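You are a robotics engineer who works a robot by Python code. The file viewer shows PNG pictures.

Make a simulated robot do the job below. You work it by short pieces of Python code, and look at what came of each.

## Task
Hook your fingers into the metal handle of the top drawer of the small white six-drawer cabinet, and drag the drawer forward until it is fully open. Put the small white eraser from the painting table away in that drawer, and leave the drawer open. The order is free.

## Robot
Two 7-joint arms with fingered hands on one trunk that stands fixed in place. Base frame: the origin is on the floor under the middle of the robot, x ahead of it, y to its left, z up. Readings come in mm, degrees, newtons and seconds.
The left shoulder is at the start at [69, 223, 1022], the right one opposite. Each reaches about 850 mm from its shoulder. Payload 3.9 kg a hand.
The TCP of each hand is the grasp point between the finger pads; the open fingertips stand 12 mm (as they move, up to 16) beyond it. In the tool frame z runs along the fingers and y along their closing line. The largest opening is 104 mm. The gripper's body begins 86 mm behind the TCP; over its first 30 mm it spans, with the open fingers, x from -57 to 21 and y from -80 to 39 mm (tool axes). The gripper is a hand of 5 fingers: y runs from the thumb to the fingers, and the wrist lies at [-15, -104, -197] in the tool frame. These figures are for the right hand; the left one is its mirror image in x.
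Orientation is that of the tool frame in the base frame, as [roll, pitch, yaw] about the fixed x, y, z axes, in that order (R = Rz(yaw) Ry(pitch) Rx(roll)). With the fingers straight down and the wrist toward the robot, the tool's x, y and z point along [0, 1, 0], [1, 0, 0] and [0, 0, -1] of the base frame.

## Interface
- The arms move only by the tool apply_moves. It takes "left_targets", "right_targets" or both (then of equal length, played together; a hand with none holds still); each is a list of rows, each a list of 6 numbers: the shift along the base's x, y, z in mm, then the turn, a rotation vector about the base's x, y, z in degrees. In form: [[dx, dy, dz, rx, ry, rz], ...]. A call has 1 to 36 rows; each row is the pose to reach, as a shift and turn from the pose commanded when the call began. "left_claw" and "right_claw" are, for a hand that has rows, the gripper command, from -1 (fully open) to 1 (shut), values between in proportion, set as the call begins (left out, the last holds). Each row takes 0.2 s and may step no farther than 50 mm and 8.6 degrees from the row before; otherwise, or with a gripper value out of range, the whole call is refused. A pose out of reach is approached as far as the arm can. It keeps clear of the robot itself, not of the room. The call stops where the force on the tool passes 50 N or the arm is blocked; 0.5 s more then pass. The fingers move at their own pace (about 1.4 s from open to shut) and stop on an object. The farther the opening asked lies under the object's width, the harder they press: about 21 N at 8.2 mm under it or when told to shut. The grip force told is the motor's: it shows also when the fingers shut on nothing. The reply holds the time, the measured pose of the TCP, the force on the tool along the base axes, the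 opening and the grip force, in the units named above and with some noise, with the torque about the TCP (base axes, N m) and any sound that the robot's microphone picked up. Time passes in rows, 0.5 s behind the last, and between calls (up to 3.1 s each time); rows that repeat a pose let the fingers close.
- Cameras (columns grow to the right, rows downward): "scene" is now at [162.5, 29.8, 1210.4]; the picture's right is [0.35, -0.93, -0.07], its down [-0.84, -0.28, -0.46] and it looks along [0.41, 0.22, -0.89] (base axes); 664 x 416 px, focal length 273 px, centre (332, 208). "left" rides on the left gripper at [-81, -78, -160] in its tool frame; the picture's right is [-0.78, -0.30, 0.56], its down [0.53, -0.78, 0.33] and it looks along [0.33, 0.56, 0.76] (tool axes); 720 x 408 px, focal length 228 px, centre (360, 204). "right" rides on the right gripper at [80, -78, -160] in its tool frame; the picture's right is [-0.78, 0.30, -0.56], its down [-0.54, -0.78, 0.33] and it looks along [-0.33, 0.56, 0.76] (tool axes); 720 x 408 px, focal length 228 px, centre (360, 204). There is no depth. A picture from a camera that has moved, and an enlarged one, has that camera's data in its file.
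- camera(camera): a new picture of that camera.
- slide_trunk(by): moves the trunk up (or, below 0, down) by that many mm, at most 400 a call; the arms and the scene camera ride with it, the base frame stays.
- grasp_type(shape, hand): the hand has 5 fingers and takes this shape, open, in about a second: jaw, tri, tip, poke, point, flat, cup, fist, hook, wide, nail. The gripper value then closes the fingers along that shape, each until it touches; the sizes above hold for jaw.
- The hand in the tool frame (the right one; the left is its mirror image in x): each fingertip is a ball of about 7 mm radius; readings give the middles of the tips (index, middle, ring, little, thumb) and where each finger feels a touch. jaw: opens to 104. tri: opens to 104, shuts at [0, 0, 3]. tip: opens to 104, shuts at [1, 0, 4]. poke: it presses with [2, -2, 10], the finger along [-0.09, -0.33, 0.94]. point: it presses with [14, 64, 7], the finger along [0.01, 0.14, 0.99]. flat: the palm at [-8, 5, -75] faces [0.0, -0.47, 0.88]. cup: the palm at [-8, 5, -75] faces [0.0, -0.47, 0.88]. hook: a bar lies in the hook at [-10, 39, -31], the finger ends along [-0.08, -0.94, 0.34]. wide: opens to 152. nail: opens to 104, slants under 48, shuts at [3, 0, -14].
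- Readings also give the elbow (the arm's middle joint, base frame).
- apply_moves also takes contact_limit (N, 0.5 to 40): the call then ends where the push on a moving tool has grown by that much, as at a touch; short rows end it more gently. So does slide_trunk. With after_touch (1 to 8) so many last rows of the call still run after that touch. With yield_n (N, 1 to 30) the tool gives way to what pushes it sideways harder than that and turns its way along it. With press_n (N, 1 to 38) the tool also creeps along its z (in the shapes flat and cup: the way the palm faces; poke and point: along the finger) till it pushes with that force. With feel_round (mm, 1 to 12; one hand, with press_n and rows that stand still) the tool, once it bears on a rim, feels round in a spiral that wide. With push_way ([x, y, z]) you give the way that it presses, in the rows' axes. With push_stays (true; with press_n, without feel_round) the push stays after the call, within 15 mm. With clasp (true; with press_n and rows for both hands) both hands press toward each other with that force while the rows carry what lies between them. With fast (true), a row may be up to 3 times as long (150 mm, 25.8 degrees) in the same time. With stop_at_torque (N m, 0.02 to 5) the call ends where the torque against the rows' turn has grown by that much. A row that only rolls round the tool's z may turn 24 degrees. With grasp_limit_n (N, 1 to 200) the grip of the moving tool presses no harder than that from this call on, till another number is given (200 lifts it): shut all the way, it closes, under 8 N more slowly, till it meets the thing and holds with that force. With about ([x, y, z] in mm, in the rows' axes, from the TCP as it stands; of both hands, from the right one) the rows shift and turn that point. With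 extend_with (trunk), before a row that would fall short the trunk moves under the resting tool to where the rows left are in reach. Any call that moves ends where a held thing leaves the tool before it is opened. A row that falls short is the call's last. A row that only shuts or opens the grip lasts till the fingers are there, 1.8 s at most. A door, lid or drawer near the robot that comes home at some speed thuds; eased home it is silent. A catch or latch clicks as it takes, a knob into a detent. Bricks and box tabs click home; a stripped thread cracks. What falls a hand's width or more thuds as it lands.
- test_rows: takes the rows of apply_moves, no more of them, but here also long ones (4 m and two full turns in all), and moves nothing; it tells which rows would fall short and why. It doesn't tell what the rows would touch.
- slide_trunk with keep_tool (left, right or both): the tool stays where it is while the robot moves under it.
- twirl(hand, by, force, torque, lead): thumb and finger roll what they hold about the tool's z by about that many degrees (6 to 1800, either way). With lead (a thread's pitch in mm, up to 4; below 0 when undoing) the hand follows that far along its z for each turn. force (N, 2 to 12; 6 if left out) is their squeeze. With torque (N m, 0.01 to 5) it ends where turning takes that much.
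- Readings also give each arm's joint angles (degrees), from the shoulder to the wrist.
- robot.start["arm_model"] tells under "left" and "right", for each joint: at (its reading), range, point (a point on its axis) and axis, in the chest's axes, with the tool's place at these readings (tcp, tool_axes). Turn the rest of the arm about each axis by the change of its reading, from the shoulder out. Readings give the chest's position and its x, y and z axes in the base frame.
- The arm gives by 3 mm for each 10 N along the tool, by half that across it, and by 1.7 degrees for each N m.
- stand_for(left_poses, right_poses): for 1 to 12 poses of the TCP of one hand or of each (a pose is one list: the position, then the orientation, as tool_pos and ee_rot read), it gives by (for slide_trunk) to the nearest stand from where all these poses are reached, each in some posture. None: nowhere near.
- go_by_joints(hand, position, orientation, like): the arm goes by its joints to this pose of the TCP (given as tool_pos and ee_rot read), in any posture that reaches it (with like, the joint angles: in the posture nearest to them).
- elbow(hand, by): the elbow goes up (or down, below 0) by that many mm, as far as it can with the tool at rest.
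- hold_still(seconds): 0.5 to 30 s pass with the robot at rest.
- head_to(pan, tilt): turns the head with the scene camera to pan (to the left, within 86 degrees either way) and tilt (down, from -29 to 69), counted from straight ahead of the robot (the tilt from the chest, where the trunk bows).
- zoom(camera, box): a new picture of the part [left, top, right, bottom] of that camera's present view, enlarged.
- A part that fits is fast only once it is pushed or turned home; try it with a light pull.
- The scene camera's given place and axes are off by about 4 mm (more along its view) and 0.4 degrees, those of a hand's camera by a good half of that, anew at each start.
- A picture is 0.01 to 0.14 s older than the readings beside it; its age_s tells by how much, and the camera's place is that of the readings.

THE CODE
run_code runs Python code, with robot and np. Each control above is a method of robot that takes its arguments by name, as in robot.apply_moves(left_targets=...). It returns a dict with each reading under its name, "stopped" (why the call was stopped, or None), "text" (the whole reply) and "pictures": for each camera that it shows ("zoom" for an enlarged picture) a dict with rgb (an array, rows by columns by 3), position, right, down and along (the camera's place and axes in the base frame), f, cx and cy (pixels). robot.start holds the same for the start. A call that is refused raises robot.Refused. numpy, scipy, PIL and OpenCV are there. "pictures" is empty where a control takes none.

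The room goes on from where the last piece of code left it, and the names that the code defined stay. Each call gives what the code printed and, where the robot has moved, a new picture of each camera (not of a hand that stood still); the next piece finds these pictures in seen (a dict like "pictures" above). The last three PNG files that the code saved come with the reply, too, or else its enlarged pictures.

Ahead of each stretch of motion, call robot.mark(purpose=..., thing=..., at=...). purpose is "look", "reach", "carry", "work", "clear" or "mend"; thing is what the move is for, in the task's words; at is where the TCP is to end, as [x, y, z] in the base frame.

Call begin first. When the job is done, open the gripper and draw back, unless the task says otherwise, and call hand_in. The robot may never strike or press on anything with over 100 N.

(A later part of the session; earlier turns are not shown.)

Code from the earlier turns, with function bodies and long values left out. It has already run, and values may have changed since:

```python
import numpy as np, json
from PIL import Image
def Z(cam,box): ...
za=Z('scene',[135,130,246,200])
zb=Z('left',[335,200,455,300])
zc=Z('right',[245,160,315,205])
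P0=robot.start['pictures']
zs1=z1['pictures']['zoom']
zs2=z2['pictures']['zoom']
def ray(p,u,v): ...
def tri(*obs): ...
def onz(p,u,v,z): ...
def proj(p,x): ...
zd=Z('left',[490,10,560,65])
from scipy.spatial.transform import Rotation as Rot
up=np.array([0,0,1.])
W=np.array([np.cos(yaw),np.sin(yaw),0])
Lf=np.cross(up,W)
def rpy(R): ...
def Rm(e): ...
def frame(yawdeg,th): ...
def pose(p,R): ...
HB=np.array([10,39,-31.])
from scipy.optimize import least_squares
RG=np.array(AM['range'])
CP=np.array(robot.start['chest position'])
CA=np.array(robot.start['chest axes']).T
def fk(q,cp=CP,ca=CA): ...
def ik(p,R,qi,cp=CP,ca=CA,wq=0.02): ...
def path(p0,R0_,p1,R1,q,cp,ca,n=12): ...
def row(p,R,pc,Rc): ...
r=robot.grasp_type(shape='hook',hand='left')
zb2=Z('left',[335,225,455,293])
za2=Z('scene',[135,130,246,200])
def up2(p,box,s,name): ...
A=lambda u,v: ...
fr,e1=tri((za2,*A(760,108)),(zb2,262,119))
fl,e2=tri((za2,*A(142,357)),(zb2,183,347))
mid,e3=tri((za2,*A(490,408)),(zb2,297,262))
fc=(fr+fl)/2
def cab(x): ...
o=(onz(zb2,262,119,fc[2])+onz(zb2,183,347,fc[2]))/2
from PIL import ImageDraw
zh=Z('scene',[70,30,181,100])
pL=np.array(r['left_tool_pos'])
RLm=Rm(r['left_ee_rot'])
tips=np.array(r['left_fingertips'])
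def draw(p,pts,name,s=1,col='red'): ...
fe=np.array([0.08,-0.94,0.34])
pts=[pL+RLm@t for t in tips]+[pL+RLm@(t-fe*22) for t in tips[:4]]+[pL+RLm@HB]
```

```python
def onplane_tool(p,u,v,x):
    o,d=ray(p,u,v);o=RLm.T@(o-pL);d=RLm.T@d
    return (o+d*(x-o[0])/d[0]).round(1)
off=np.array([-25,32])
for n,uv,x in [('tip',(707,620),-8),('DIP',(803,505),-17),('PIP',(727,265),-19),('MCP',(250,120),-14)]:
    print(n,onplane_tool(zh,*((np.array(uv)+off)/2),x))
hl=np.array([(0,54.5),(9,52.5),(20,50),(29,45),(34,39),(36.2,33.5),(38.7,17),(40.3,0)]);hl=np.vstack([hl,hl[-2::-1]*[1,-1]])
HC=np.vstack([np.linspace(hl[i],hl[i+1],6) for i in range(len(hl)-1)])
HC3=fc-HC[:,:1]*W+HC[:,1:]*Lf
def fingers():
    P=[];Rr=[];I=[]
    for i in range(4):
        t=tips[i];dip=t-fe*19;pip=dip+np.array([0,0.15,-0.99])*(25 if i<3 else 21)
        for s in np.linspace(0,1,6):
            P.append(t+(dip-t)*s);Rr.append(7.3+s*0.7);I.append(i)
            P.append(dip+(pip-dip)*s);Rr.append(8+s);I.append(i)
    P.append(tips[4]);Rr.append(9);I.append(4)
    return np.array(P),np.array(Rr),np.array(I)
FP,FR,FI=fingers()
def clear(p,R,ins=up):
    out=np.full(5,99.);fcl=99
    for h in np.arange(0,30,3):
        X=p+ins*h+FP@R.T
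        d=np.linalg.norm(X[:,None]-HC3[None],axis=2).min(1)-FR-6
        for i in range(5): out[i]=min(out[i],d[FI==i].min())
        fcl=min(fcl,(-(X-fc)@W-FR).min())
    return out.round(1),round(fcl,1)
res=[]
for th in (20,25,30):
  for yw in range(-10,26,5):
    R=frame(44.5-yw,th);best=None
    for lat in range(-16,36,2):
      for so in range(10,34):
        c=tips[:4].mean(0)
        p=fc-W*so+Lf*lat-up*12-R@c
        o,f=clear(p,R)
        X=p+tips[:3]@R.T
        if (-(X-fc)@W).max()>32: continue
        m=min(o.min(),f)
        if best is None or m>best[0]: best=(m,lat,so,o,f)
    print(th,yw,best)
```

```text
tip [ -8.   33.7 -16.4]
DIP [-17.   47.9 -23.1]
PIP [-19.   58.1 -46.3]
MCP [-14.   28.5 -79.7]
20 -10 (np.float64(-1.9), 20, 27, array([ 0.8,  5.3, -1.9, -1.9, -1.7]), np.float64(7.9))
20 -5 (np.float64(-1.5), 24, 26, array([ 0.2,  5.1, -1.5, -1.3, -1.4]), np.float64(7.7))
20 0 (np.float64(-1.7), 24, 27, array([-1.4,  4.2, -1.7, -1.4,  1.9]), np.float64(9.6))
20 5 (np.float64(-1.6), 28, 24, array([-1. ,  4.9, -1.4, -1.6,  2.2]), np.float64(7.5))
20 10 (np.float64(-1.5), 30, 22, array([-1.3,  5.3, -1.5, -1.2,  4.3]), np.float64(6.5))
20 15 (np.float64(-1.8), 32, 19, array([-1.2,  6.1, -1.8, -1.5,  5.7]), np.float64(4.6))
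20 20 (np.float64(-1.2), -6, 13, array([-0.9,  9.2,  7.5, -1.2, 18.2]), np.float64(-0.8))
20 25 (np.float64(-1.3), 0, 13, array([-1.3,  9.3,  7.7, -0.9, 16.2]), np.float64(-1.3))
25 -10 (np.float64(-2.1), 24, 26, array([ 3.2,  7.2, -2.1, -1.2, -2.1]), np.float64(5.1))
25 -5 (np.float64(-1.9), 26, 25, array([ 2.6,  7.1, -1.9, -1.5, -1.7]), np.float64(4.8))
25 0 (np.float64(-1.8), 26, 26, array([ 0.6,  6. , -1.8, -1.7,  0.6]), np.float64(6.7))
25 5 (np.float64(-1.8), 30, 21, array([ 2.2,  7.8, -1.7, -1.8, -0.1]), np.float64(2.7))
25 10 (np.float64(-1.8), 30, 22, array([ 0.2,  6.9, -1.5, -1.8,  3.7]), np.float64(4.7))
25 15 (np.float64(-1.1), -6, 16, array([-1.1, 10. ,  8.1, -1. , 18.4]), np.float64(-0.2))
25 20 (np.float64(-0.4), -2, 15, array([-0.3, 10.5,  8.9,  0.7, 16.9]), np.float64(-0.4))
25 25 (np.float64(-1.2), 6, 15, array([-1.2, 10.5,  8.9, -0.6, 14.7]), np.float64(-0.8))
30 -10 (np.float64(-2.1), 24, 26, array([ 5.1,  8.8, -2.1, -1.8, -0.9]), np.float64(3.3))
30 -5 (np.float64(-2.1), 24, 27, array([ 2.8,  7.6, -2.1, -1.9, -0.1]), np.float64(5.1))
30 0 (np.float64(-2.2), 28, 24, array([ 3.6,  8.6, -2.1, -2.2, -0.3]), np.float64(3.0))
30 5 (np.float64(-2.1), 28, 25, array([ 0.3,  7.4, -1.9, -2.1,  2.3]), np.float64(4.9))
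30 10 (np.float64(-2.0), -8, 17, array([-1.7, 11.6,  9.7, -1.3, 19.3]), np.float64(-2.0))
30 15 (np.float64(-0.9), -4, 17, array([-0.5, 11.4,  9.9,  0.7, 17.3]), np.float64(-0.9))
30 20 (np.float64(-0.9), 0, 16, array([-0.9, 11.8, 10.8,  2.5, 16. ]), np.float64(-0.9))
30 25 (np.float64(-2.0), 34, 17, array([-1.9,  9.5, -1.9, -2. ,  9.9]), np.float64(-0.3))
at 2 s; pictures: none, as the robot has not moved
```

```python
from scipy.interpolate import CubicSpline
def cur(r): return np.array(r['left_tool_pos'],float),Rm(r['left_ee_rot'])
def rows_through(pc,Rc,wps,step=35,ang=6.5,nmin=3,ease=True):
    # smooth rows through waypoints [(p,R),...]
    K=np.array([np.zeros(6)]+[row(p,R,pc,Rc) for p,R in wps])
    d=np.maximum(np.linalg.norm(np.diff(K[:,:3],axis=0),axis=1)/step,np.linalg.norm(np.diff(K[:,3:],axis=0),axis=1)/ang)
    t=np.r_[0,np.cumsum(d)]
    cs=CubicSpline(t,K,bc_type='natural')
    n=max(nmin,int(np.ceil(t[-1]))+(2 if ease else 0))
    v=np.ones(n)
    if ease:
        v=np.minimum(1,np.minimum(np.arange(1,n+1),np.arange(n,0,-1))/3)
    s=np.cumsum(v)/v.sum()*t[-1]
    return [[float(x) for x in q] for q in cs(s)]
RH=frame(44.5,25);cH=tips[:4].mean(0)
def hookpose(fc,so=26,lat=23,h=-12): return fc-W*so+Lf*lat+up*h-RH@cH
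pH=hookpose(fc);print(pH,clear(pH,RH),cab(pH+RH@HB))
pc,Rc=cur(r)
pre=pH+up*50-W*30
rows=rows_through(pc,Rc,[(pre,RH)])
print(len(rows),pre)
for extra in (300,340,380):
    rest=[row(x,RH,pc,Rc) for x in [pH+up*30,pH,pH-W*100,pH-W*200,pH-W*260,pH-W*extra,pH-W*extra+up*45]]
    print(extra,robot.test_rows(left_targets=rows+rest)['text'])
```

```text
[444.8423923  612.52854182 511.47844574] (array([ 0.5,  6.2, -0. , -3.6,  1.5]), np.float64(6.7)) [36.8 13.2 -0.7]
15 [423.44487882 591.50126389 561.47844574]
300 every row is in reach
left fingertips at the last pose, as now bent (base frame): [[235.0, 395.0, 596.0], [229.0, 414.0, 598.0], [212.0, 424.0, 596.0], [186.0, 425.0, 593.0], [252.0, 354.0, 620.0]]
340 every row is in reach
left fingertips at the last pose, as now bent (base frame): [[207.0, 367.0, 596.0], [200.0, 386.0, 598.0], [183.0, 396.0, 596.0], [157.0, 397.0, 593.0], [223.0, 326.0, 620.0]]
380 every row is in reach
left fingertips at the last pose, as now bent (base frame): [[178.0, 339.0, 596.0], [172.0, 358.0, 598.0], [155.0, 368.0, 596.0], [129.0, 369.0, 593.0], [195.0, 298.0, 620.0]]
at 2 s; pictures: scene
```

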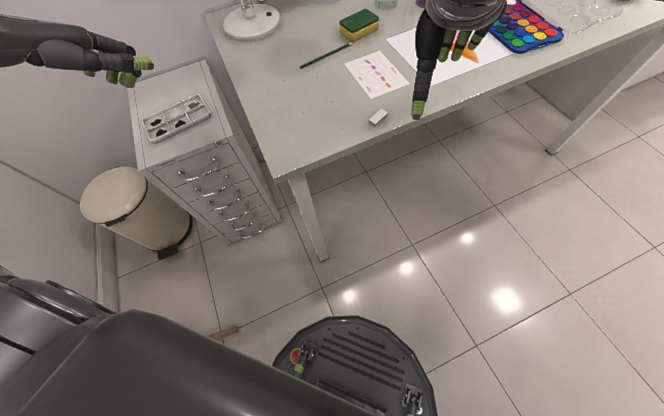

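```python
robot.mark(purpose='reach',thing='metal handle of the top drawer',at=[float(v) for v in pH.round()])
r=robot.apply_moves(left_targets=rows);print(r['text'])
pcmd=pre.copy()
```

```text
time: 6.0
left_tool_pos: [422.6, 591.6, 562.3]
left_ee_rot: [115.0, -0.1, 134.4]
left_force: [0.5, -0.1, 0.3]
left_moment: [0.01, 0.05, 0.0]
left_opening: 39.9
left_finger_force: 0.0
left_shape: hook
left_fingertips: [[-8.0, 33.7, -17.0], [9.7, 37.5, -10.3], [28.2, 30.7, -15.6], [46.4, 21.2, -30.6], [-49.9, 47.9, -41.9]]
left_joint angles: [4.3, 8.7, 32.1, 65.8, 24.6, 38.4, -11.2]
left_elbow: [45.3, 286.9, 702.4]
right_tool_pos: [496.6, 39.2, 954.5]
right_ee_rot: [-179.9, 0.1, 90.0]
right_force: [0.0, -0.2, 0.1]
right_moment: [0.01, -0.02, 0.05]
right_opening: 103.8
right_finger_force: 0.1
right_shape: jaw
right_fingertips: [[7.0, 57.7, 3.4], [-10.7, 59.6, 3.7], [-28.2, 59.0, -0.7], [-43.2, 57.4, -19.7], [0.3, -60.1, 2.3]]
right_joint angles: [121.5, 13.1, -87.4, 102.3, -106.7, 92.2, -91.6]
right_elbow: [371.1, -278.7, 1134.2]
left joints allow a turn about the tool's z of: [340.0, -70.0]
trunk travel left (down, up): [-150.0, 241.0]
chest position: [30.3, 0.6, 1030.4]
chest axes: [[0.9784, -0.0003, -0.2066], [0.0, 1.0, -0.0013], [0.2066, 0.0013, 0.9784]]
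head pan, tilt: [20.9, 51.4]
at 6 s; pictures: scene, left
```

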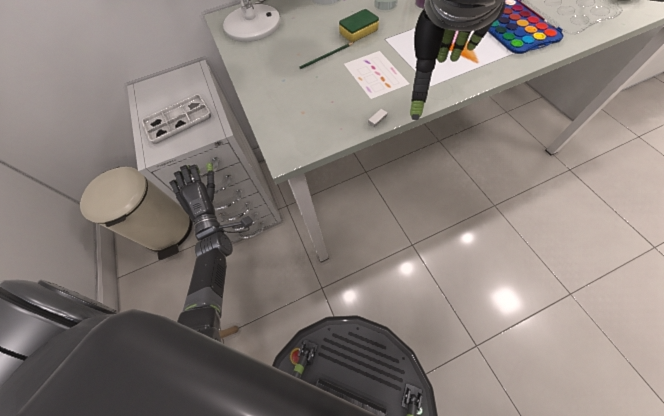

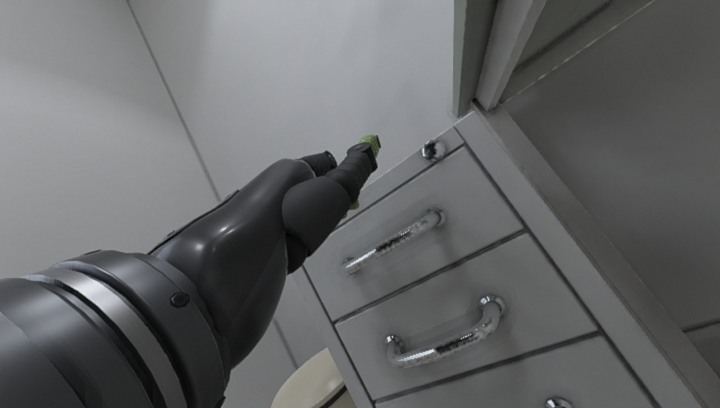

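```python
sl=seen['left'];ss=seen['scene']
zf=Z('left',[330,190,460,290])
zg=Z('left',[370,280,520,380])
zi=Z('scene',[150,140,261,210])
for n,x in [('fr',fr),('fl',fl),('mid',fc-W*40.3),('fr2',fr-up*95.3),('fl2',fl-up*95.3)]:
    print(n,proj(zf,x).round(),proj(zg,x).round())
```

```text
fr [501.  73.] [ 297. -294.]
fl [162. 284.] [-42. -84.]
mid [269. 214.] [  65. -153.]
fr2 [740. 435.] [536.  67.]
fl2 [342. 607.] [138. 240.]
at 6 s; pictures: 053_zoom.png, 054_zoom.png, 055_zoom.png
```

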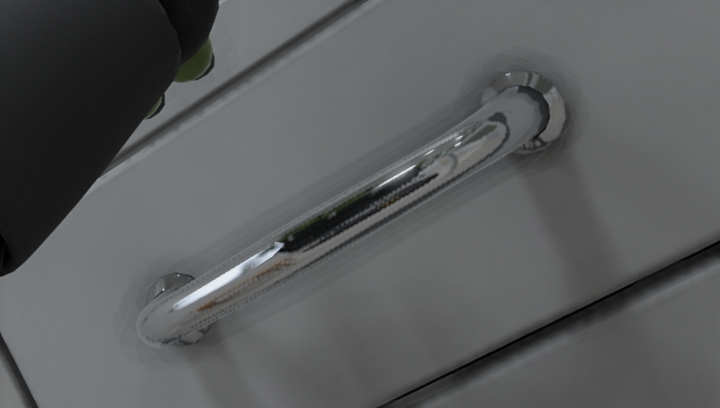

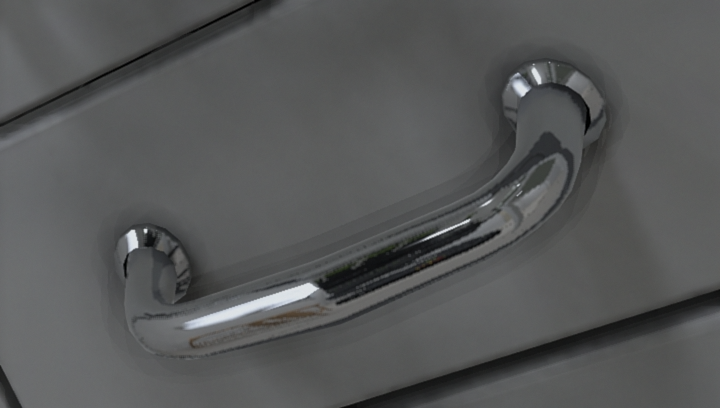

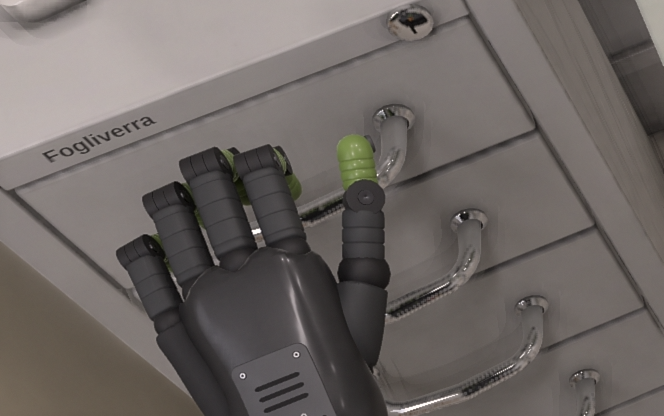

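```python
OBS={
'fr':[('s',za2,483.3,176),('l',zb2,262,119),('l',zf,524,112),('s',zi,394,119)],
'fl':[('s',za2,277.3,259),('l',zb2,183,347),('l',zf,180,310)],
'fr2':[('s',za,559,278),('l',zb2,351,153),('l',zg,554,105),('s',zi,469,221)],
'fl2':[('s',za,372,356),('l',zb2,283,359),('l',zg,153,266)],
'mid':[('s',za2,393,276),('l',zb2,297,262),('l',zf,292,254)],
'mid2':[('l',zb2,388,287),('l',zg,328,296)],
'lock':[('s',za,501,81),('l',zb2,228,20),('l',sl,432,151),('s',zi,411,23)],
'tr':[('s',za,586,29),('l',zb,286,39),('l',sl,473,111)],
'd1br':[('s',za,625,187),('l',zb2,346,24),('l',sl,526,230),('s',zi,537,129)],
'd1bl':[('s',za,219,349),('l',sl,333,322)],
'e1':[('s',zs2,346,155),('r',zc,387,110),('l',zd,260,158)],
'e2':[('s',zs2,400,187),('r',zc,449,189),('l',zd,356,112)],
'e3':[('s',zs2,293,281),('r',zc,254,297),('l',zd,401,236)],
'e4':[('s',zs2,238,248),('r',zc,186,210),('l',zd,300,279)],
'e3b':[('s',zs2,292,305),('r',zc,246,315),('l',zd,400,272)],
'e4b':[('s',zs2,238,273),('r',zc,178,234),('l',zd,299,314)],
'tc':[('s',zs1,467,268),('l',P0['left'],513,182),('r',P0['right'],6,256)],
'pap':[('s',zs2,260,73),('l',zd,45,246),('r',P0['right'],273,150)],
}
pL1=np.array([330.6,439.2,954.7]);RL1=Rm([-180,0.1,90.1])
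FIX=[('s',zh,353,310,pL1+RL1@tips[0]),('s',zh,251,287,pL1+RL1@tips[2]),('s',zh,115,249,pL1+RL1@tips[3])]
def adj(p,e):
    M=np.column_stack([p['right'],p['down'],p['along']]);M2=M@Rot.from_rotvec(np.radians(e[3:])).as_matrix()
    q=dict(p);q['position']=p['position']+M@e[:3];q['right'],q['down'],q['along']=M2.T;return q
SIG={'s':np.array([3,3,5,.3,.3,.3]),'l':np.array([1.7,1.7,3,.18,.18,.18]),'r':np.array([1.7,1.7,3,.18,.18,.18])}
def BA(OBS,FIX):
    names=list(OBS)
    X0=np.array([tri(*[(p,u,v) for c,p,u,v in OBS[n]])[0] for n in names])
    def f(x):
        E={c:x[6*i:6*i+6] for i,c in enumerate('slr')};X=x[18:].reshape(-1,3);res=[E[c]/SIG[c] for c in 'slr']
        for n,xx in zip(names,X):
            for c,p,u,v in OBS[n]:
                q=adj(p,E[c]);d=(xx-q['position'])@q['along'];sg=np.hypot(1.2,0.9*p['f']/d)
                res.append((proj(q,xx)-[u,v])/sg)
        for c,p,u,v,xx in FIX:
            q=adj(p,E[c]);d=(xx-q['position'])@q['along'];res.append((proj(q,xx)-[u,v])/(2*p['f']/d))
        return np.concatenate(res)
    s=least_squares(f,np.r_[np.zeros(18),X0.ravel()])
    C=np.linalg.inv(s.jac.T@s.jac);sd=np.sqrt(np.diag(C))
    E={c:s.x[6*i:6*i+6] for i,c in enumerate('slr')};X=dict(zip(names,s.x[18:].reshape(-1,3)))
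    print('rms',np.sqrt(np.mean(s.fun**2)),'max',np.abs(s.fun).max())
    for c in E: print(c,E[c].round(2))
    for i,n in enumerate(names): print(n,X[n].round(1),cab(X[n]),sd[18+3*i:21+3*i].round(1))
    return E,X
E,X=BA(OBS,FIX)
```

```text
rms 0.3876870227913026 max 1.465757983403145
s [-1.61  4.4  -2.22 -0.02  0.09  0.06]
l [-1.67 -0.08 -0.73 -0.1  -0.09 -0.16]
r [-0.85  1.36 -1.1  -0.05 -0.07 -0.09]
fr [506.1 596.  551.1] [ -6.9 -51.6  -9.5] [1.1 1.8 1.4]
fl [427.5 673.7 551.3] [-5.3 59.  -9.3] [1.  2.  1.4]
fr2 [506.5 596.2 454.6] [  -7.3  -51.7 -106. ] [1.4 2.2 1.9]
fl2 [427.3 674.  454.7] [  -5.4   59.3 -105.9] [1.2 2.4 1.8]
mid [437.2 606.3 551.3] [35.   4.1 -9.3] [1.1 1.9 1.4]
mid2 [436.6 605.3 455.2] [  36.2    3.8 -105.4] [1.3 2.4 2. ]
lock [529.2 569.9 609. ] [ -5.1 -86.4  48.4] [1.2 1.7 1.6]
tr [565.8 537.4 618.8] [  -8.4 -135.2   58.2] [1.3 1.7 1.6]
d1br [549.9 554.8 502.1] [  -9.3 -111.6  -58.5] [1.4 1.9 1.9]
d1bl [386.1 715.4 504.4] [ -5.  117.7 -56.2] [1.5 3.3 2.3]
e1 [638.7 122.5 757.7] [ 230.4 -482.2  197.1] [2.5 1.6 3. ]
e2 [631.1 105.2 757.8] [ 247.9 -489.2  197.2] [2.5 1.6 3. ]
e3 [590.3 123.  758.2] [ 264.5 -447.9  197.6] [2.2 1.6 2.9]
e4 [597.7 140.4 758.5] [ 247.1 -440.7  197.9] [2.2 1.5 2.9]
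e3b [591.2 122.6 748.3] [ 264.2 -448.8  187.7] [2.2 1.6 3. ]
e4b [598.5 140.  748.2] [ 246.8 -441.5  187.6] [2.2 1.6 2.9]
tc [398.  281.1 746.2] [ 290.9 -200.4  185.6] [1.5 1.7 3.2]
pap [673.2 156.7 748.3] [ 181.9 -482.   187.7] [2.8 1.6 3.1]
at 6 s; pictures: none, as the robot has not moved
```

```python
yaw=np.radians(45.0);W=np.array([np.cos(yaw),np.sin(yaw),0]);Lf=np.cross(up,W)
fc=(X['fr']+X['fl'])/2
HC3=fc-(HC[:,:1]+0.7)*W+HC[:,1:]*Lf
tips=np.array(r['left_fingertips']);FP,FR,FI=fingers();cH=tips[:4].mean(0)
for lat in (16,20,24,28):
    for so in (24,26,28,30):
        print(lat,so,clear(hookpose(fc,so,lat,-13),RH))
```

```text
16 24 (array([ 3.2,  8. , -0.2, -9.5,  2.3]), np.float64(4.2))
16 26 (array([ 2.1,  7.1, -1.2, -8.1,  3.4]), np.float64(6.2))
16 28 (array([ 0.9,  6. , -2.4, -6.5,  4.5]), np.float64(8.2))
16 30 (array([-1. ,  4.9, -3.3, -4.7,  5.7]), np.float64(10.2))
20 24 (array([ 3.4,  7.8, -0.4, -7.2,  0.6]), np.float64(4.2))
20 26 (array([ 2.3,  6.9, -1.6, -5.7,  1.6]), np.float64(6.2))
20 28 (array([ 1.2,  5.8, -2.6, -4.3,  2.6]), np.float64(8.2))
20 30 (array([-0.6,  4.7, -3.5, -2.8,  3.7]), np.float64(10.2))
24 24 (array([ 3.6,  7.7, -0.9, -4.7, -0.8]), np.float64(4.2))
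24 26 (array([ 2.5,  6.7, -2. , -3.2,  0. ]), np.float64(6.2))
24 28 (array([ 1.5,  5.6, -3. , -1.8,  0.9]), np.float64(8.2))
24 30 (array([-0.3,  4.6, -4.3, -0.3,  2. ]), np.float64(10.2))
28 24 (array([ 3.8,  7.5, -2.3, -2.1, -1.8]), np.float64(4.2))
28 26 (array([ 2.8,  6.5, -3.4, -0.7, -1.1]), np.float64(6.2))
28 28 (array([ 1.6,  5.4, -4.9,  0.8, -0.1]), np.float64(8.2))
28 30 (array([-0.1,  4.4, -6.5,  2.3,  1. ]), np.float64(10.2))
at 6 s; pictures: none, as the robot has not moved
```

```python
pH=hookpose(fc,27,24,-13);print(pH)
pc,Rc=cur(r);pc=pcmd.copy();Rc=RH
wps=[pc+(pH+up*36-pc)*0.5+up*3,pH+up*38-W*3,pH+up*29,pH+up*20,pH+up*10,pH]
robot.mark(purpose='reach',thing='metal handle of the top drawer',at=[float(v) for v in pH.round()])
r=robot.apply_moves(left_targets=[row(x,RH,pc,Rc) for x in wps],contact_limit=7);print(r['text'])
zf=Z('left',[280,110,470,270]);zi=Z('scene',[150,140,261,210])
```

```text
[446.69806558 621.67210901 502.56437113]
time: 9.5
left_tool_pos: [446.0, 620.0, 503.9]
left_ee_rot: [115.0, -0.2, 134.3]
left_force: [-0.1, 0.4, 1.8]
left_moment: [0.03, 0.12, -0.01]
left_opening: 39.9
left_finger_force: 0.1
left_shape: hook
left_fingertips: [[-8.0, 33.7, -17.0], [9.7, 37.5, -10.3], [27.7, 31.1, -14.9], [46.4, 21.2, -30.6], [-49.9, 47.9, -41.9]]
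left_touch: [-, -, [30.6, 44.1, -27.5], -, -]
left_joint angles: [19.5, 18.3, 25.8, 29.1, 21.3, 56.5, -2.5]
left_elbow: [127.8, 335.2, 719.6]
right_tool_pos: [496.6, 39.2, 954.5]
right_ee_rot: [-179.9, 0.1, 90.0]
right_force: [0.3, -0.5, -0.1]
right_moment: [0.01, 0.0, 0.0]
right_opening: 103.8
right_finger_force: 0.0
right_shape: jaw
right_fingertips: [[7.0, 57.7, 3.4], [-10.7, 59.6, 3.7], [-28.2, 59.0, -0.7], [-43.2, 57.4, -19.7], [0.3, -60.1, 2.3]]
right_joint angles: [121.6, 13.2, -87.4, 102.4, -106.7, 92.2, -91.5]
right_elbow: [371.1, -278.7, 1134.2]
left joints allow a turn about the tool's z of: [130.0, -250.0]
trunk travel left (down, up): [-150.0, 241.0]
chest position: [30.8, 0.7, 1030.4]
chest axes: [[0.9784, -0.0004, -0.2069], [0.0001, 1.0, -0.0014], [0.2069, 0.0013, 0.9784]]
head pan, tilt: [20.9, 51.4]
at 10 s; pictures: scene, left, 057_zoom.png, 058_zoom.png
```

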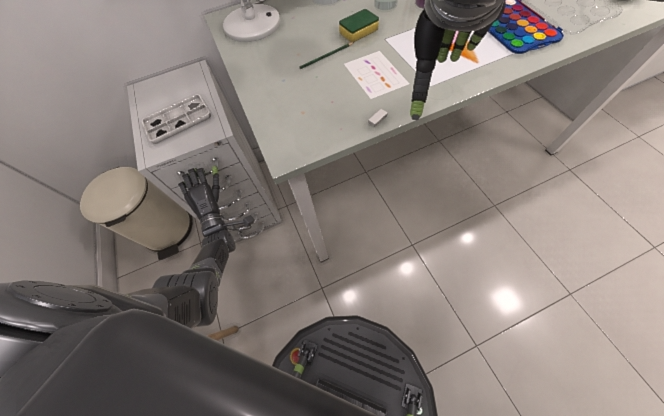

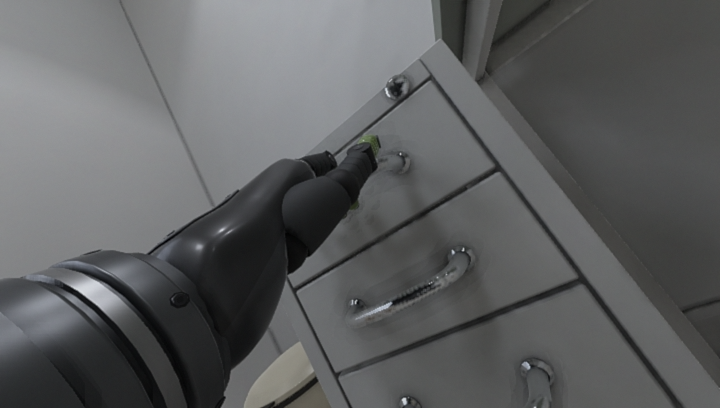

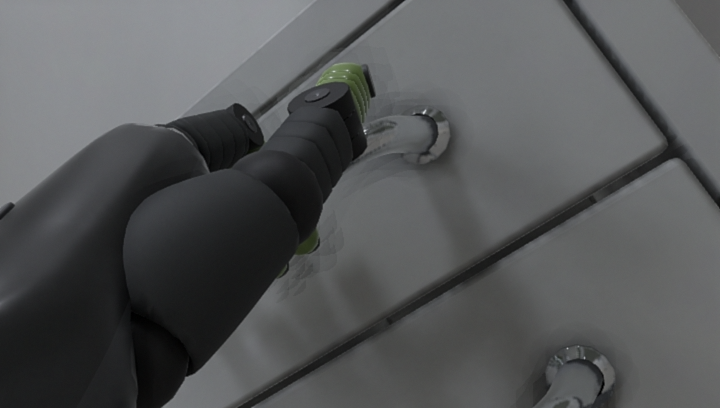

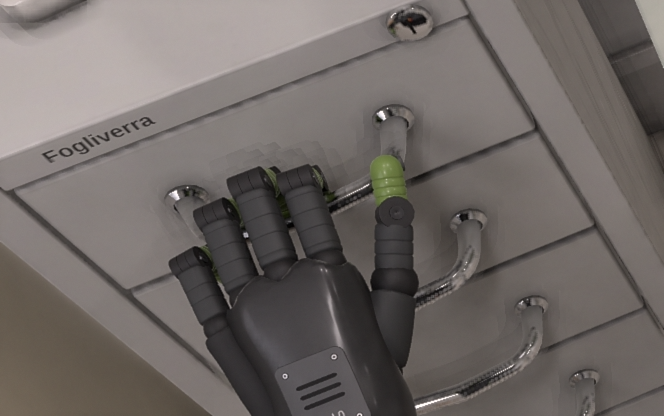

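```python
def short(r):
    for k in ('stopped','time','left_tool_pos','left_ee_rot','left_force','left_moment','left_opening','left_finger_force','left_fingertips','left_touch','left_joint angles','left_elbow','sound'):
        if k in r: print(k,r[k])
    known=set(robot.start.keys())|{'left_touch'}
    for k in r:
        if k not in known: print('*',k,r[k])
def lin(ds): return [[float(v) for v in list(-W*d)+[0,0,0]] for d in ds]
t=robot.test_rows(left_targets=lin(np.arange(20,361,20)));print(t['text'])
if 'every row' in t['text']:
    robot.mark(purpose='work',thing='top drawer',at=[float(v) for v in (pH-W*300).round()])
    r=robot.apply_moves(left_targets=lin(np.arange(5,51,5)),contact_limit=22);short(r)
    zi=Z('scene',[140,130,280,230])
```

```text
every row is in reach
left fingertips at the last pose, as now bent (base frame): [[196.0, 359.0, 542.0], [189.0, 377.0, 542.0], [171.0, 385.0, 540.0], [144.0, 386.0, 537.0], [213.0, 317.0, 566.0]]
stopped None
time 12.0
left_tool_pos [412.5, 585.2, 504.8]
left_ee_rot [115.2, -0.3, 134.2]
left_force [2.6, 1.0, 2.1]
left_moment [0.04, 0.22, -0.06]
left_opening 39.9
left_finger_force 0.1
left_fingertips [[-8.7, 33.5, -17.1], [9.7, 37.5, -10.3], [28.1, 31.1, -16.5], [46.4, 21.2, -30.6], [-49.9, 47.9, -41.9]]
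left_touch [None, None, [31.4, 43.0, -27.1], None, None]
left_joint angles [9.1, 11.8, 28.3, 46.2, 22.7, 51.8, -6.1]
left_elbow [73.0, 300.2, 700.6]
* left joints allow a turn about the tool's z of [350.0, -250.0]
at 12 s; pictures: scene, left, 062_zoom.png
```

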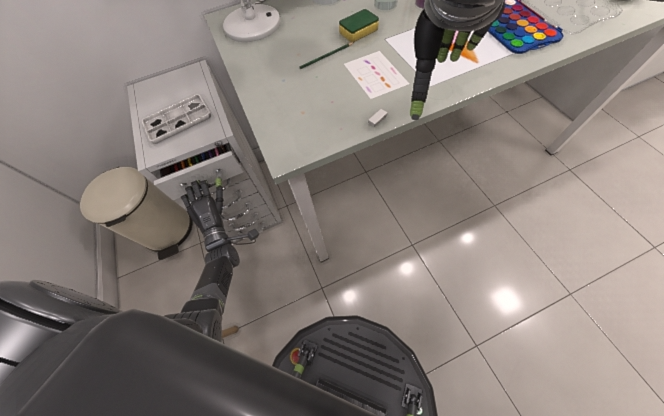

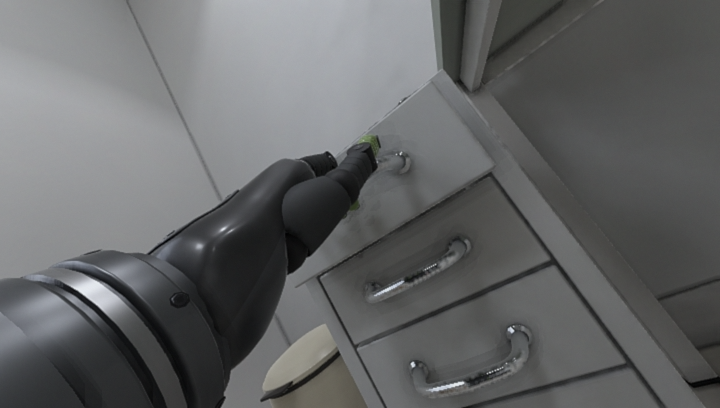

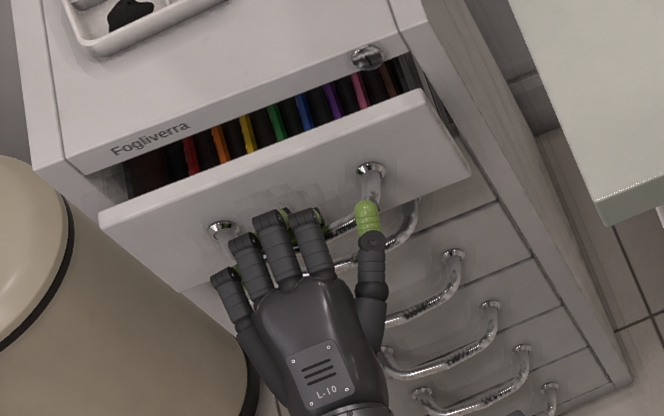

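```python
r=robot.apply_moves(left_targets=lin(np.arange(10,311,10)),contact_limit=9);short(r)
pc,Rc=cur(r);print('pulled',(pH-pc)@W,(pc-pH)@Lf)
zi=Z('scene',[130,120,330,300])
```

```text
stopped stopped in row 28 (left hand): the force on the tool changed by as much as was asked; the commanded pose now lies on the row's line, as far along as the tool got
time 23.7
left_tool_pos [223.5, 395.0, 504.9]
left_ee_rot [115.5, -0.2, 134.2]
left_force [5.1, 1.0, 0.2]
left_moment [-0.12, 0.18, -0.13]
left_opening 39.9
left_finger_force 0.1
left_fingertips [[-7.8, 33.2, -16.1], [9.7, 37.5, -10.3], [28.1, 31.1, -16.5], [46.4, 21.2, -30.6], [-49.9, 47.9, -41.9]]
left_touch [None, None, [31.4, 39.2, -22.9], None, None]
left_joint angles [-25.4, 0.9, 3.9, 74.3, 44.0, 71.8, -23.0]
left_elbow [-111.9, 228.9, 751.0]
* left joints allow a turn about the tool's z of [300.0, -40.0]
* stopped in row 28 (left hand) the force on the tool changed by as much as was asked; the commanded pose now lies on the row's line, as far along as the tool got
pulled 318.1062511109697 -2.4565196668895717
at 24 s; pictures: scene, left, 065_zoom.png
```

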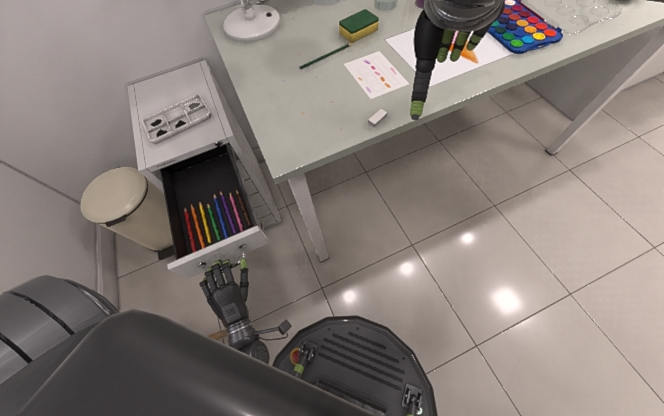

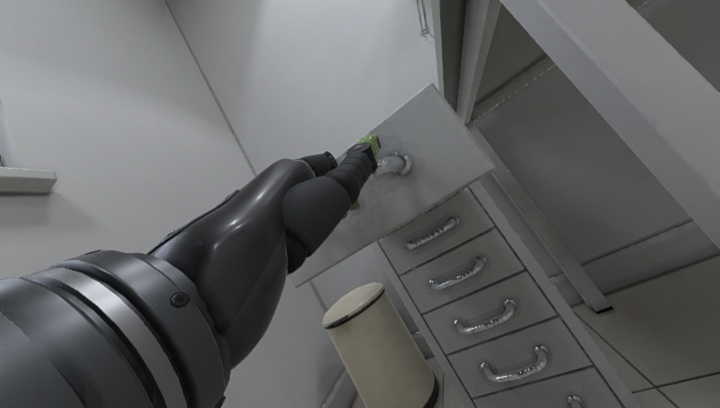

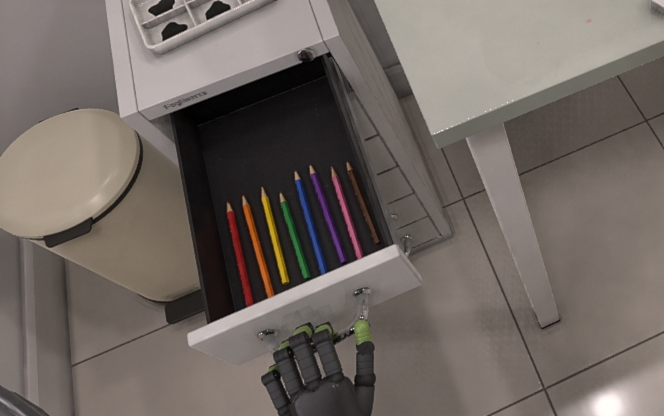

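```python
zj=Z('scene',[145,135,275,216])
zk=Z('scene',[150,195,280,280])
zia=adj(zi,E['s'])
for n,uv,z in [('front top L',(190,335),599),('front top R',(397,245),599),('back floor L',(198,124),510),('back floor R',(326,76),510),('red tip',(228,202),513),('brown tip',(348,161),513),('purple tip',(311,164),513),('blue tip',(296,170),513),('yellow tip',(263,186),513),('wall L',(172,115),590),('wall L',(207,320),590),('wall R',(328,60),590),('wall R',(381,247),590)]:
    x=onz(zia,*uv,z);print(n,x,cab(x))
```

```text
front top L [172.5 498.9 599. ] [304.2 112.   47.8]
front top R [333.4 338.3 599. ] [ 304.  -115.4   47.8]
back floor L [434.6 744.9 510. ] [-55.1 100.6 -41.2]
back floor R [565.5 609.4 510. ] [-51.8 -87.8 -41.2]
red tip [341.1 625.8 513. ] [ 95.3  82.5 -38.2]
brown tip [446.5 502.9 513. ] [107.6 -79.  -38.2]
purple tip [426.7 549.2 513. ] [ 88.9 -32.2 -38.2]
blue tip [412.1 564.  513. ] [ 88.8 -11.4 -38.2]
yellow tip [376.7 593.9 513. ] [ 92.7  34.8 -38.2]
wall L [404.  704.9 590. ] [-5.1 93.9 38.8]
wall L [192.6 498.  590. ] [290.6  97.1  38.8]
wall R [542.9 554.2 590. ] [   3.2 -110.8   38.8]
wall R [328.2 358.9 590. ] [293.1 -97.1  38.8]
at 24 s; pictures: 067_zoom.png, 068_zoom.png
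```

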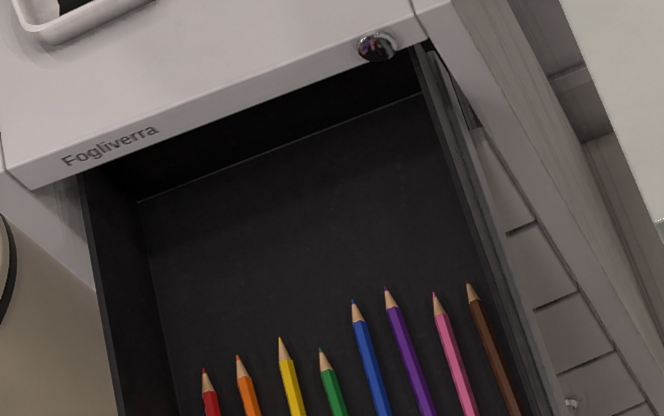

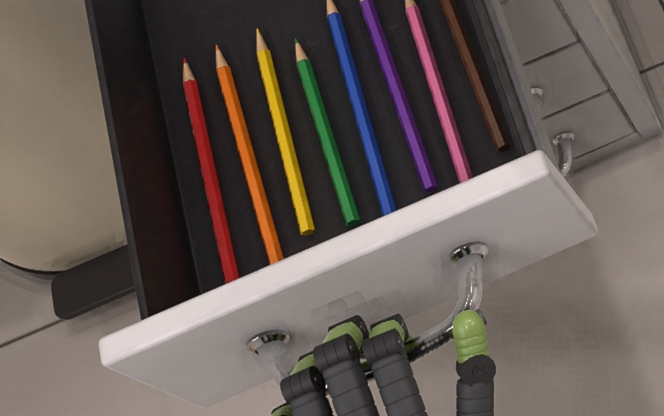

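```python
p_before=cur(r)[0]
t=robot.test_rows(left_targets=lin([10,20,30]));print(t['text'])
r=robot.apply_moves(left_targets=lin(np.arange(2,21,2)),contact_limit=12);short(r)
pc,Rc=cur(r);print('pulled',(pH-pc)@W,'more',(p_before-pc)@W)
zk2=Z('scene',[150,195,280,280])
```

```text
every row is in reach
left fingertips at the last pose, as now bent (base frame): [[205.0, 368.0, 541.0], [198.0, 386.0, 542.0], [179.0, 394.0, 539.0], [153.0, 395.0, 537.0], [222.0, 326.0, 566.0]]
stopped stopped in row 5 (left hand): the force on the tool changed by as much as was asked; the commanded pose now lies on the row's line, as far along as the tool got
time 25.3
left_tool_pos [221.2, 393.9, 504.5]
left_ee_rot [116.2, -0.3, 134.1]
left_force [5.5, 3.2, 1.6]
left_moment [-0.13, 0.35, -0.17]
left_opening 39.5
left_finger_force 0.1
left_fingertips [[-9.6, 32.6, -16.5], [9.7, 37.5, -10.3], [28.1, 31.1, -16.5], [46.4, 21.2, -30.6], [-49.9, 47.9, -41.9]]
left_touch [[-11.2, 38.9, -25.3], None, [30.5, 40.1, -23.3], None, None]
left_joint angles [-25.9, 4.8, -1.7, 74.9, 50.4, 74.3, -26.4]
left_elbow [-115.5, 250.2, 750.8]
* left joints allow a turn about the tool's z of [300.0, -60.0]
* stopped in row 5 (left hand) the force on the tool changed by as much as was asked; the commanded pose now lies on the row's line, as far along as the tool got
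pulled 320.510414167004 more 2.4041630560342857
at 25 s; pictures: scene, 071_zoom.png
```

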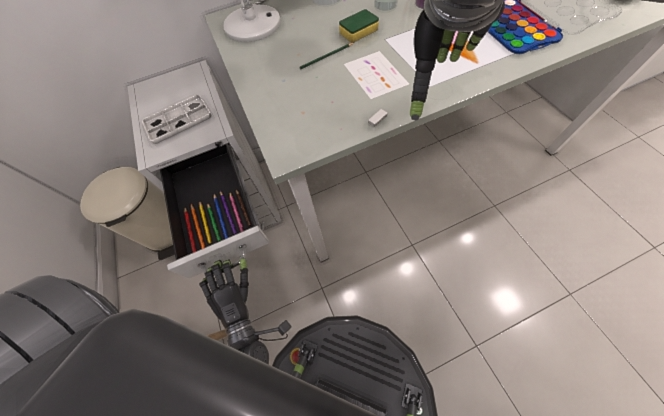

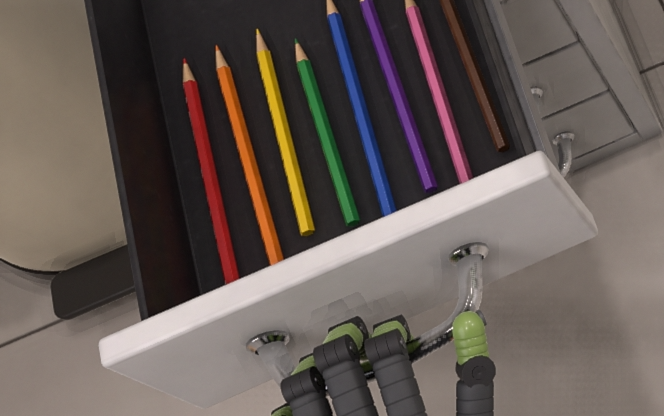

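```python
ec=np.mean([X[k] for k in ('e1','e2','e3','e4')],axis=0);ed=(X['e1']+X['e2']-X['e3']-X['e4'])/2
print(ec,np.linalg.norm(ed),np.degrees(np.arctan2(ed[1],ed[0])))
pc,Rc=cur(r)
plc=fc-W*60;plc[2]=530
def T(wps,right=(-40,-220,10),verbose=True):
    L=[row(p,R,pc,Rc) for p,R in wps];n=len(L)
    Rr=[[float(v*min(1,(i+1)/3)) for v in right]+[0,0,0] for i in range(n)]
    t=robot.test_rows(left_targets=L,right_targets=Rr)['text'];return t.split('\n')[0]
for yw,pyw in ((-23.6,-45),(-23.6,45),(66.4,45),(-113.6,-45),(-113.6,-135)):
    e=ec.copy();e[2]=765
    wps=[(pc+W*4+up*45,RH),(np.array([290,450,680.]),frame(40,38)),(np.array([450,420,830.]),frame(20+yw*0.25,62)),(e+[-30,30,70],frame(yw*0.9,86)),(e,frame(yw,90))]
    print(yw,'pick:',T(wps))
    wps+=[(e+up*60,frame(yw,90)),(np.array([480,420,820.]),frame((yw+pyw)/2,90)),(plc+up*180,frame(pyw,90)),(plc,frame(pyw,90))]
    print(yw,pyw,'all:',T(wps))
```

```text
[614.45788215 122.77004863 758.06319421] 44.62313024428058 -23.514928038521234
-23.6 pick: left hand would fall short: row 4, 5 (row 4: joint 2, 5 at its end (1 is at the shoulder); short by 226.0 mm and 32.0 degrees; another posture of the arm reaches the last pose; with extend_with the robot looks for a place from which the rows are in reach)
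-23.6 -45 all: left hand would fall short: row 4, 5, 6, 7 (row 4: joint 2, 5 at its end (1 is at the shoulder); short by 226.0 mm and 32.0 degrees; another posture of the arm reaches the last pose; with extend_with the robot looks for a place from which the rows are in reach)
-23.6 pick: left hand would fall short: row 4, 5 (row 4: joint 2, 5 at its end (1 is at the shoulder); short by 226.0 mm and 32.0 degrees; another posture of the arm reaches the last pose; with extend_with the robot looks for a place from which the rows are in reach)
-23.6 45 all: left hand would fall short: row 4, 5, 6, 7, 8, 9 (row 4: joint 2, 5 at its end (1 is at the shoulder); short by 226.0 mm and 32.0 degrees; another posture of the arm reaches the last pose; with extend_with the robot looks for a place from which the rows are in reach)
66.4 pick: left hand would fall short: row 3 (row 3: joint 4, 5 at its end (1 is at the shoulder); short by 49.0 mm and 6.0 degrees; the last pose is in reach with the trunk moved by 50.0 mm; with extend_with the robot looks for a place from which the rows are in reach)
66.4 45 all: left hand would fall short: row 3, 6, 8, 9 (row 3: joint 4, 5 at its end (1 is at the shoulder); short by 49.0 mm and 6.0 degrees; another posture of the arm reaches the last pose; with extend_with the robot looks for a place from which the rows are in reach)
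-113.6 pick: left hand would fall short: row 5 (row 5: joint 1, 2 at its end (1 is at the shoulder); short by 78.0 mm and 13.0 degrees; another posture of the arm reaches the last pose; with extend_with the robot looks for a place from which the rows are in reach)
-113.6 -45 all: left hand would fall short: row 5, 6, 7, 9 (row 5: joint 1, 2 at its end (1 is at the shoulder); short by 78.0 mm and 13.0 degrees; another posture of the arm reaches the last pose; with extend_with the robot looks for a place from which the rows are in reach)
-113.6 pick: left hand would fall short: row 5 (row 5: joint 1, 2 at its end (1 is at the shoulder); short by 78.0 mm and 13.0 degrees; another posture of the arm reaches the last pose; with extend_with the robot looks for a place from which the rows are in reach)
-113.6 -135 all: left hand would fall short: row 5, 6, 7, 8, 9 (row 5: joint 1, 2 at its end (1 is at the shoulder); short by 78.0 mm and 13.0 degrees; the last pose is in reach with the trunk moved by -100.0 mm; with extend_with the robot looks for a place from which the rows are in reach)
at 25 s; pictures: scene
```

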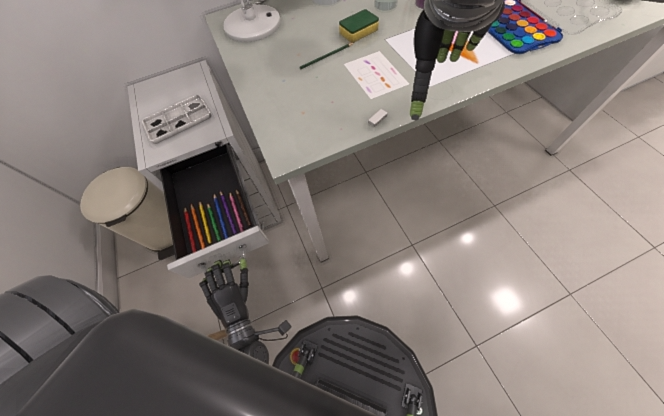

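```python
rng=np.random.default_rng(0)
def margin(q): return np.minimum(q-RG[:,0],RG[:,1]-q).min()
def sols(p,R,n=25,cp=CP):
    out=[]
    for i in range(n):
        qi=rng.uniform(RG[:,0]*0.8,RG[:,1]*0.8)
        q,e=ik(p,R,qi,cp,CA,wq=0.002)
        if e<1:
            out.append(q)
    return out
def show(name,p,R,cp=CP):
    S=sols(p,R,cp=cp);S.sort(key=lambda q:-margin(q));print(name,len(S))
    seen_=[]
    for q in S:
        if all(np.abs(q-s).max()>35 for s in seen_):
            seen_.append(q);print('   ',q.round(),'m',margin(q).round(),'elbow',fk(q,cp)[2][3].round())
e=ec.copy();e[2]=768
for yw in (66.4,-23.6,-113.6): show('pick %s'%yw,e,frame(yw,90))
for yw in (-60,-45,0,45,66): show('place %s'%yw,plc,frame(yw,90))
```

```text
pick 66.4 16
    [ 107.   12. -109.   74.   71.  -97.  128.] m 18.0 elbow [ 392.  274. 1044.]
    [ 107.   12. -109.   74. -110.   97.  -52.] m 18.0 elbow [ 392.  274. 1043.]
    [  58.  -21.   -7.   74.  -50. -110.   63.] m 2.0 elbow [301. 105. 823.]
    [  58.  -21.   -7.   74.  130.  110. -117.] m 2.0 elbow [301. 104. 823.]
pick -23.6 11
    [ 93.  39. -88.  93.  61. -56.  38.] m 51.0 elbow [334. 413. 983.]
    [ 67.  30. -48.  93.  45. -77.  22.] m 38.0 elbow [315. 372. 864.]
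    [ 109.   37. -111.   93. -112.   44. -134.] m 36.0 elbow [ 341.  404. 1051.]
    [ 50.  -2.  -6.  93.  12. -96. -12.] m 19.0 elbow [288. 209. 778.]
pick -113.6 17
    [ 101.   18. -104.   41.  -42.   83.   83.] m 32.0 elbow [ 386.  307. 1014.]
    [ 85.  15. -54.  41. -87.  98.  90.] m 17.0 elbow [379. 293. 940.]
    [  83.   14.  -48.   41.   87. -101.  -90.] m 14.0 elbow [378. 287. 933.]
    [111. -14. 139.  41.  75.  94.  48.] m 8.0 elbow [ 388.  155. 1059.]
    [ 93. -21.  80.  41. 128. 113.  52.] m 2.0 elbow [379. 127. 978.]
    [  77.    3.  -12.   41.   52. -113.  -95.] m 2.0 elbow [374. 238. 903.]
place -60 0
place -45 20
    [ 35.  57. -27.  34. -67.  67.  80.] m 32.0 elbow [158. 494. 858.]
    [  33.   45.   17.   34. -110.   80.   80.] m 32.0 elbow [170. 459. 818.]
    [  36.   57.  -29.   34.  114.  -66. -100.] m 32.0 elbow [159. 494. 860.]
    [  34.   45.   18.   34.   69.  -80. -100.] m 32.0 elbow [171. 458. 817.]
    [  45.   34.   61.   34.   19.  -91. -111.] m 24.0 elbow [221. 420. 808.]
    [ 71.  35. 126.  34. 122.  83.  48.] m 21.0 elbow [284. 426. 878.]
    [  75.   60. -139.   34.   21.   58.   57.] m 8.0 elbow [219. 500. 928.]
    [  75.   60. -140.   34. -158.  -58. -124.] m 6.0 elbow [220. 499. 928.]
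place 0 21
    [  5.  47.  14.  68.  69. -47. -36.] m 66.0 elbow [ 62. 465. 800.]
    [ 56.  77. -94.  68. -15.  10. 106.] m 53.0 elbow [131. 538. 954.]
    [ 22.  74. -48.  68. 119. -16. -41.] m 45.0 elbow [100. 535. 923.]
    [ 52.  12.  89.  68.  -2. -80. -89.] m 35.0 elbow [271. 313. 779.]
    [   4.   49.   11.   68. -108.   44.  145.] m 27.0 elbow [ 61. 473. 809.]
    [  77.   20.  124.   68.  -37.  -71. -116.] m 23.0 elbow [340. 350. 887.]
    [  76.   76. -122.   68. -156.  -10. -106.] m 8.0 elbow [152. 536. 970.]
    [ 63.  14. 105.  68. 162.  78.  79.] m 2.0 elbow [311. 320. 823.]
    [  91.   72. -145.   68.   55.   14.   51.] m 2.0 elbow [177. 531. 983.]
place 45 21
    [  3.  43.  10.  81.  20. -52.  42.] m 63.0 elbow [ 53. 448. 783.]
    [ 15.  70. -36.  81.  26. -39.  81.] m 63.0 elbow [ 91. 527. 900.]
    [ 60.  76. -97.  81.  24. -33. 104.] m 50.0 elbow [140. 537. 955.]
    [ 35.   3.  65.  81.  -6. -59. -24.] m 26.0 elbow [206. 257. 726.]
    [  30.   74.  -58.   81. -154.   37.  -89.] m 10.0 elbow [111. 534. 926.]
    [   3.   55.   -5.   81. -156.   47. -122.] m 8.0 elbow [ 58. 491. 832.]
    [ 74.   3. 115.  81. 156.  48. 106.] m 8.0 elbow [353. 258. 862.]
    [  67.   76. -106.   81. -157.   32.  -73.] m 7.0 elbow [147. 536. 961.]
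    [  95.   20.  145.   81.  -25.  -35. -115.] m 2.0 elbow [368. 347. 968.]
    [ 95.  20. 145.  81. 155.  35.  65.] m 2.0 elbow [368. 347. 968.]
place 66 22
    [ 22.  66. -40.  81.  25. -57.  97.] m 58.0 elbow [109. 518. 884.]
    [ 57.  72. -90.  81.  31. -50. 113.] m 57.0 elbow [153. 530. 939.]
    [  9.  49.  -5.  81.  13. -64.  75.] m 51.0 elbow [ 77. 469. 804.]
    [ 18.  17.  33.  81. -10. -65.  35.] m 40.0 elbow [121. 329. 715.]
    [ 82.   2. 123.  81. -34. -29. -58.] m 24.0 elbow [372. 253. 899.]
    [ 75.  -2. 113.  81. 144.  34. 136.] m 20.0 elbow [356. 233. 864.]
    [  45.   72.  -73.   81. -150.   52.  -72.] m 14.0 elbow [139. 529. 924.]
    [  95.   65. -145.   81. -144.   41.  -48.] m 2.0 elbow [215. 515. 989.]
    [  34.    2.   58.   81.  156.   58. -170.] m 2.0 elbow [200. 251. 722.]
    [  11.   56.  -16.   81. -162.   62.  -96.] m 2.0 elbow [ 85. 493. 835.]
at 25 s; pictures: none, as the robot has not moved
```

```python
qc=np.array(r['left_joint angles'])
pc,Rc=cur(r)
qa,_=ik(pc+W*4+up*45,RH,qc)
v1=np.array([240,425,690.]);R1=frame(45,38)
qb,eb=ik(v1,R1,np.array([-30,35,-10,105,45,30,0.]),wq=0.05)
v2=np.array([450,440,840.]);R2=frame(45,68)
qd,ed_=ik(v2,R2,np.array([45,65,-60,120,50,-50,70.]),wq=0.05)
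v3=np.array([605,128,850.]);R3=frame(66.4,88)
qe,ee=ik(v3,R3,np.array([112,12,-112,80,71,-100,128.]),wq=0.05)
for q,e_ in ((qa,0),(qb,eb),(qd,ed_),(qe,ee)): print(q.round(),round(e_,1),fk(q)[2][3].round(),fk(q)[2][5].round())
def jl(qs,n=16):
    cs=CubicSpline(np.arange(len(qs)),np.array(qs),bc_type='natural')
    for s in np.linspace(0,len(qs)-1,n):
        q=cs(s);p,R,pts=fk(q);print(q.round(),p.round(),'z',R[:,2].round(2),'y',R[:,1].round(2),'el',pts[3].round(),'wr',pts[5].round())
jl([qb,qe],10)
```

```text
[-31.   5.  -0.  87.  51.  71. -31.] 0 [-140.  250.  770.] [ 55. 251. 538.]
[-40. -21.  26. 131.  51.  16. -40.] 0.2 [-164.  114.  818.] [ 74. 280. 729.]
[ 55.  85. -50. 136.  23. -93.  94.] 0.1 [109. 548. 997.] [319. 330. 984.]
[ 116.   14. -108.   78.   76. -103.  126.] 0.0 [ 383.  282. 1095.] [ 547.   32. 1043.]
[-40. -21.  26. 131.  51.  16. -40.] [240. 425. 690.] z [ 0.56  0.56 -0.62] y [0.44 0.44 0.79] el [-164.  114.  818.] wr [ 74. 280. 729.]
[-23. -17.  11. 125.  53.   3. -22.] [409. 276. 697.] z [ 0.87 -0.06 -0.48] y [0.39 0.69 0.61] el [-94. 130. 752.] wr [192. 226. 719.]
[ -5. -13.  -3. 119.  56. -10.  -3.] [506.  99. 786.] z [ 0.76 -0.63 -0.13] y [0.62 0.66 0.42] el [ -7. 147. 712.] wr [293. 161. 755.]
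[ 12.  -9. -18. 113.  59. -24.  15.] [504. -66. 881.] z [ 0.29 -0.95  0.08] y [0.89 0.3  0.35] el [ 88. 163. 700.] wr [359.  91. 815.]
[ 29.  -6. -33. 107.  62. -37.  34.] [ 440. -187.  920.] z [-0.23 -0.97  0.02] y [ 0.94 -0.21  0.28] el [182. 180. 717.] wr [391.  26. 874.]
[ 47.  -2. -48. 102.  65. -50.  52.] [ 377. -245.  887.] z [-0.55 -0.8  -0.22] y [ 0.82 -0.57  0.02] el [266. 198. 761.] wr [403. -24. 914.]
[ 64.   2. -63.  96.  67. -63.  71.] [ 368. -234.  813.] z [-0.65 -0.58 -0.49] y [ 0.76 -0.54 -0.36] el [333. 217. 828.] wr [417. -53. 935.]
[ 81.   6. -78.  90.  70. -76.  89.] [ 427. -157.  753.] z [-0.55 -0.4  -0.73] y [ 0.82 -0.1  -0.56] el [377. 238. 911.] wr [448. -54. 951.]
[ 99.  10. -93.  84.  73. -90. 108.] [524. -29. 759.] z [-0.31 -0.22 -0.93] y [ 0.78  0.5  -0.38] el [ 394.  259. 1003.] wr [496. -26. 981.]
[ 116.   14. -108.   78.   76. -103.  126.] [605. 128. 850.] z [ 0.01  0.03 -1.  ] y [0.4  0.92 0.03] el [ 383.  282. 1095.] wr [ 547.   32. 1043.]
at 25 s; pictures: none, as the robot has not moved
```

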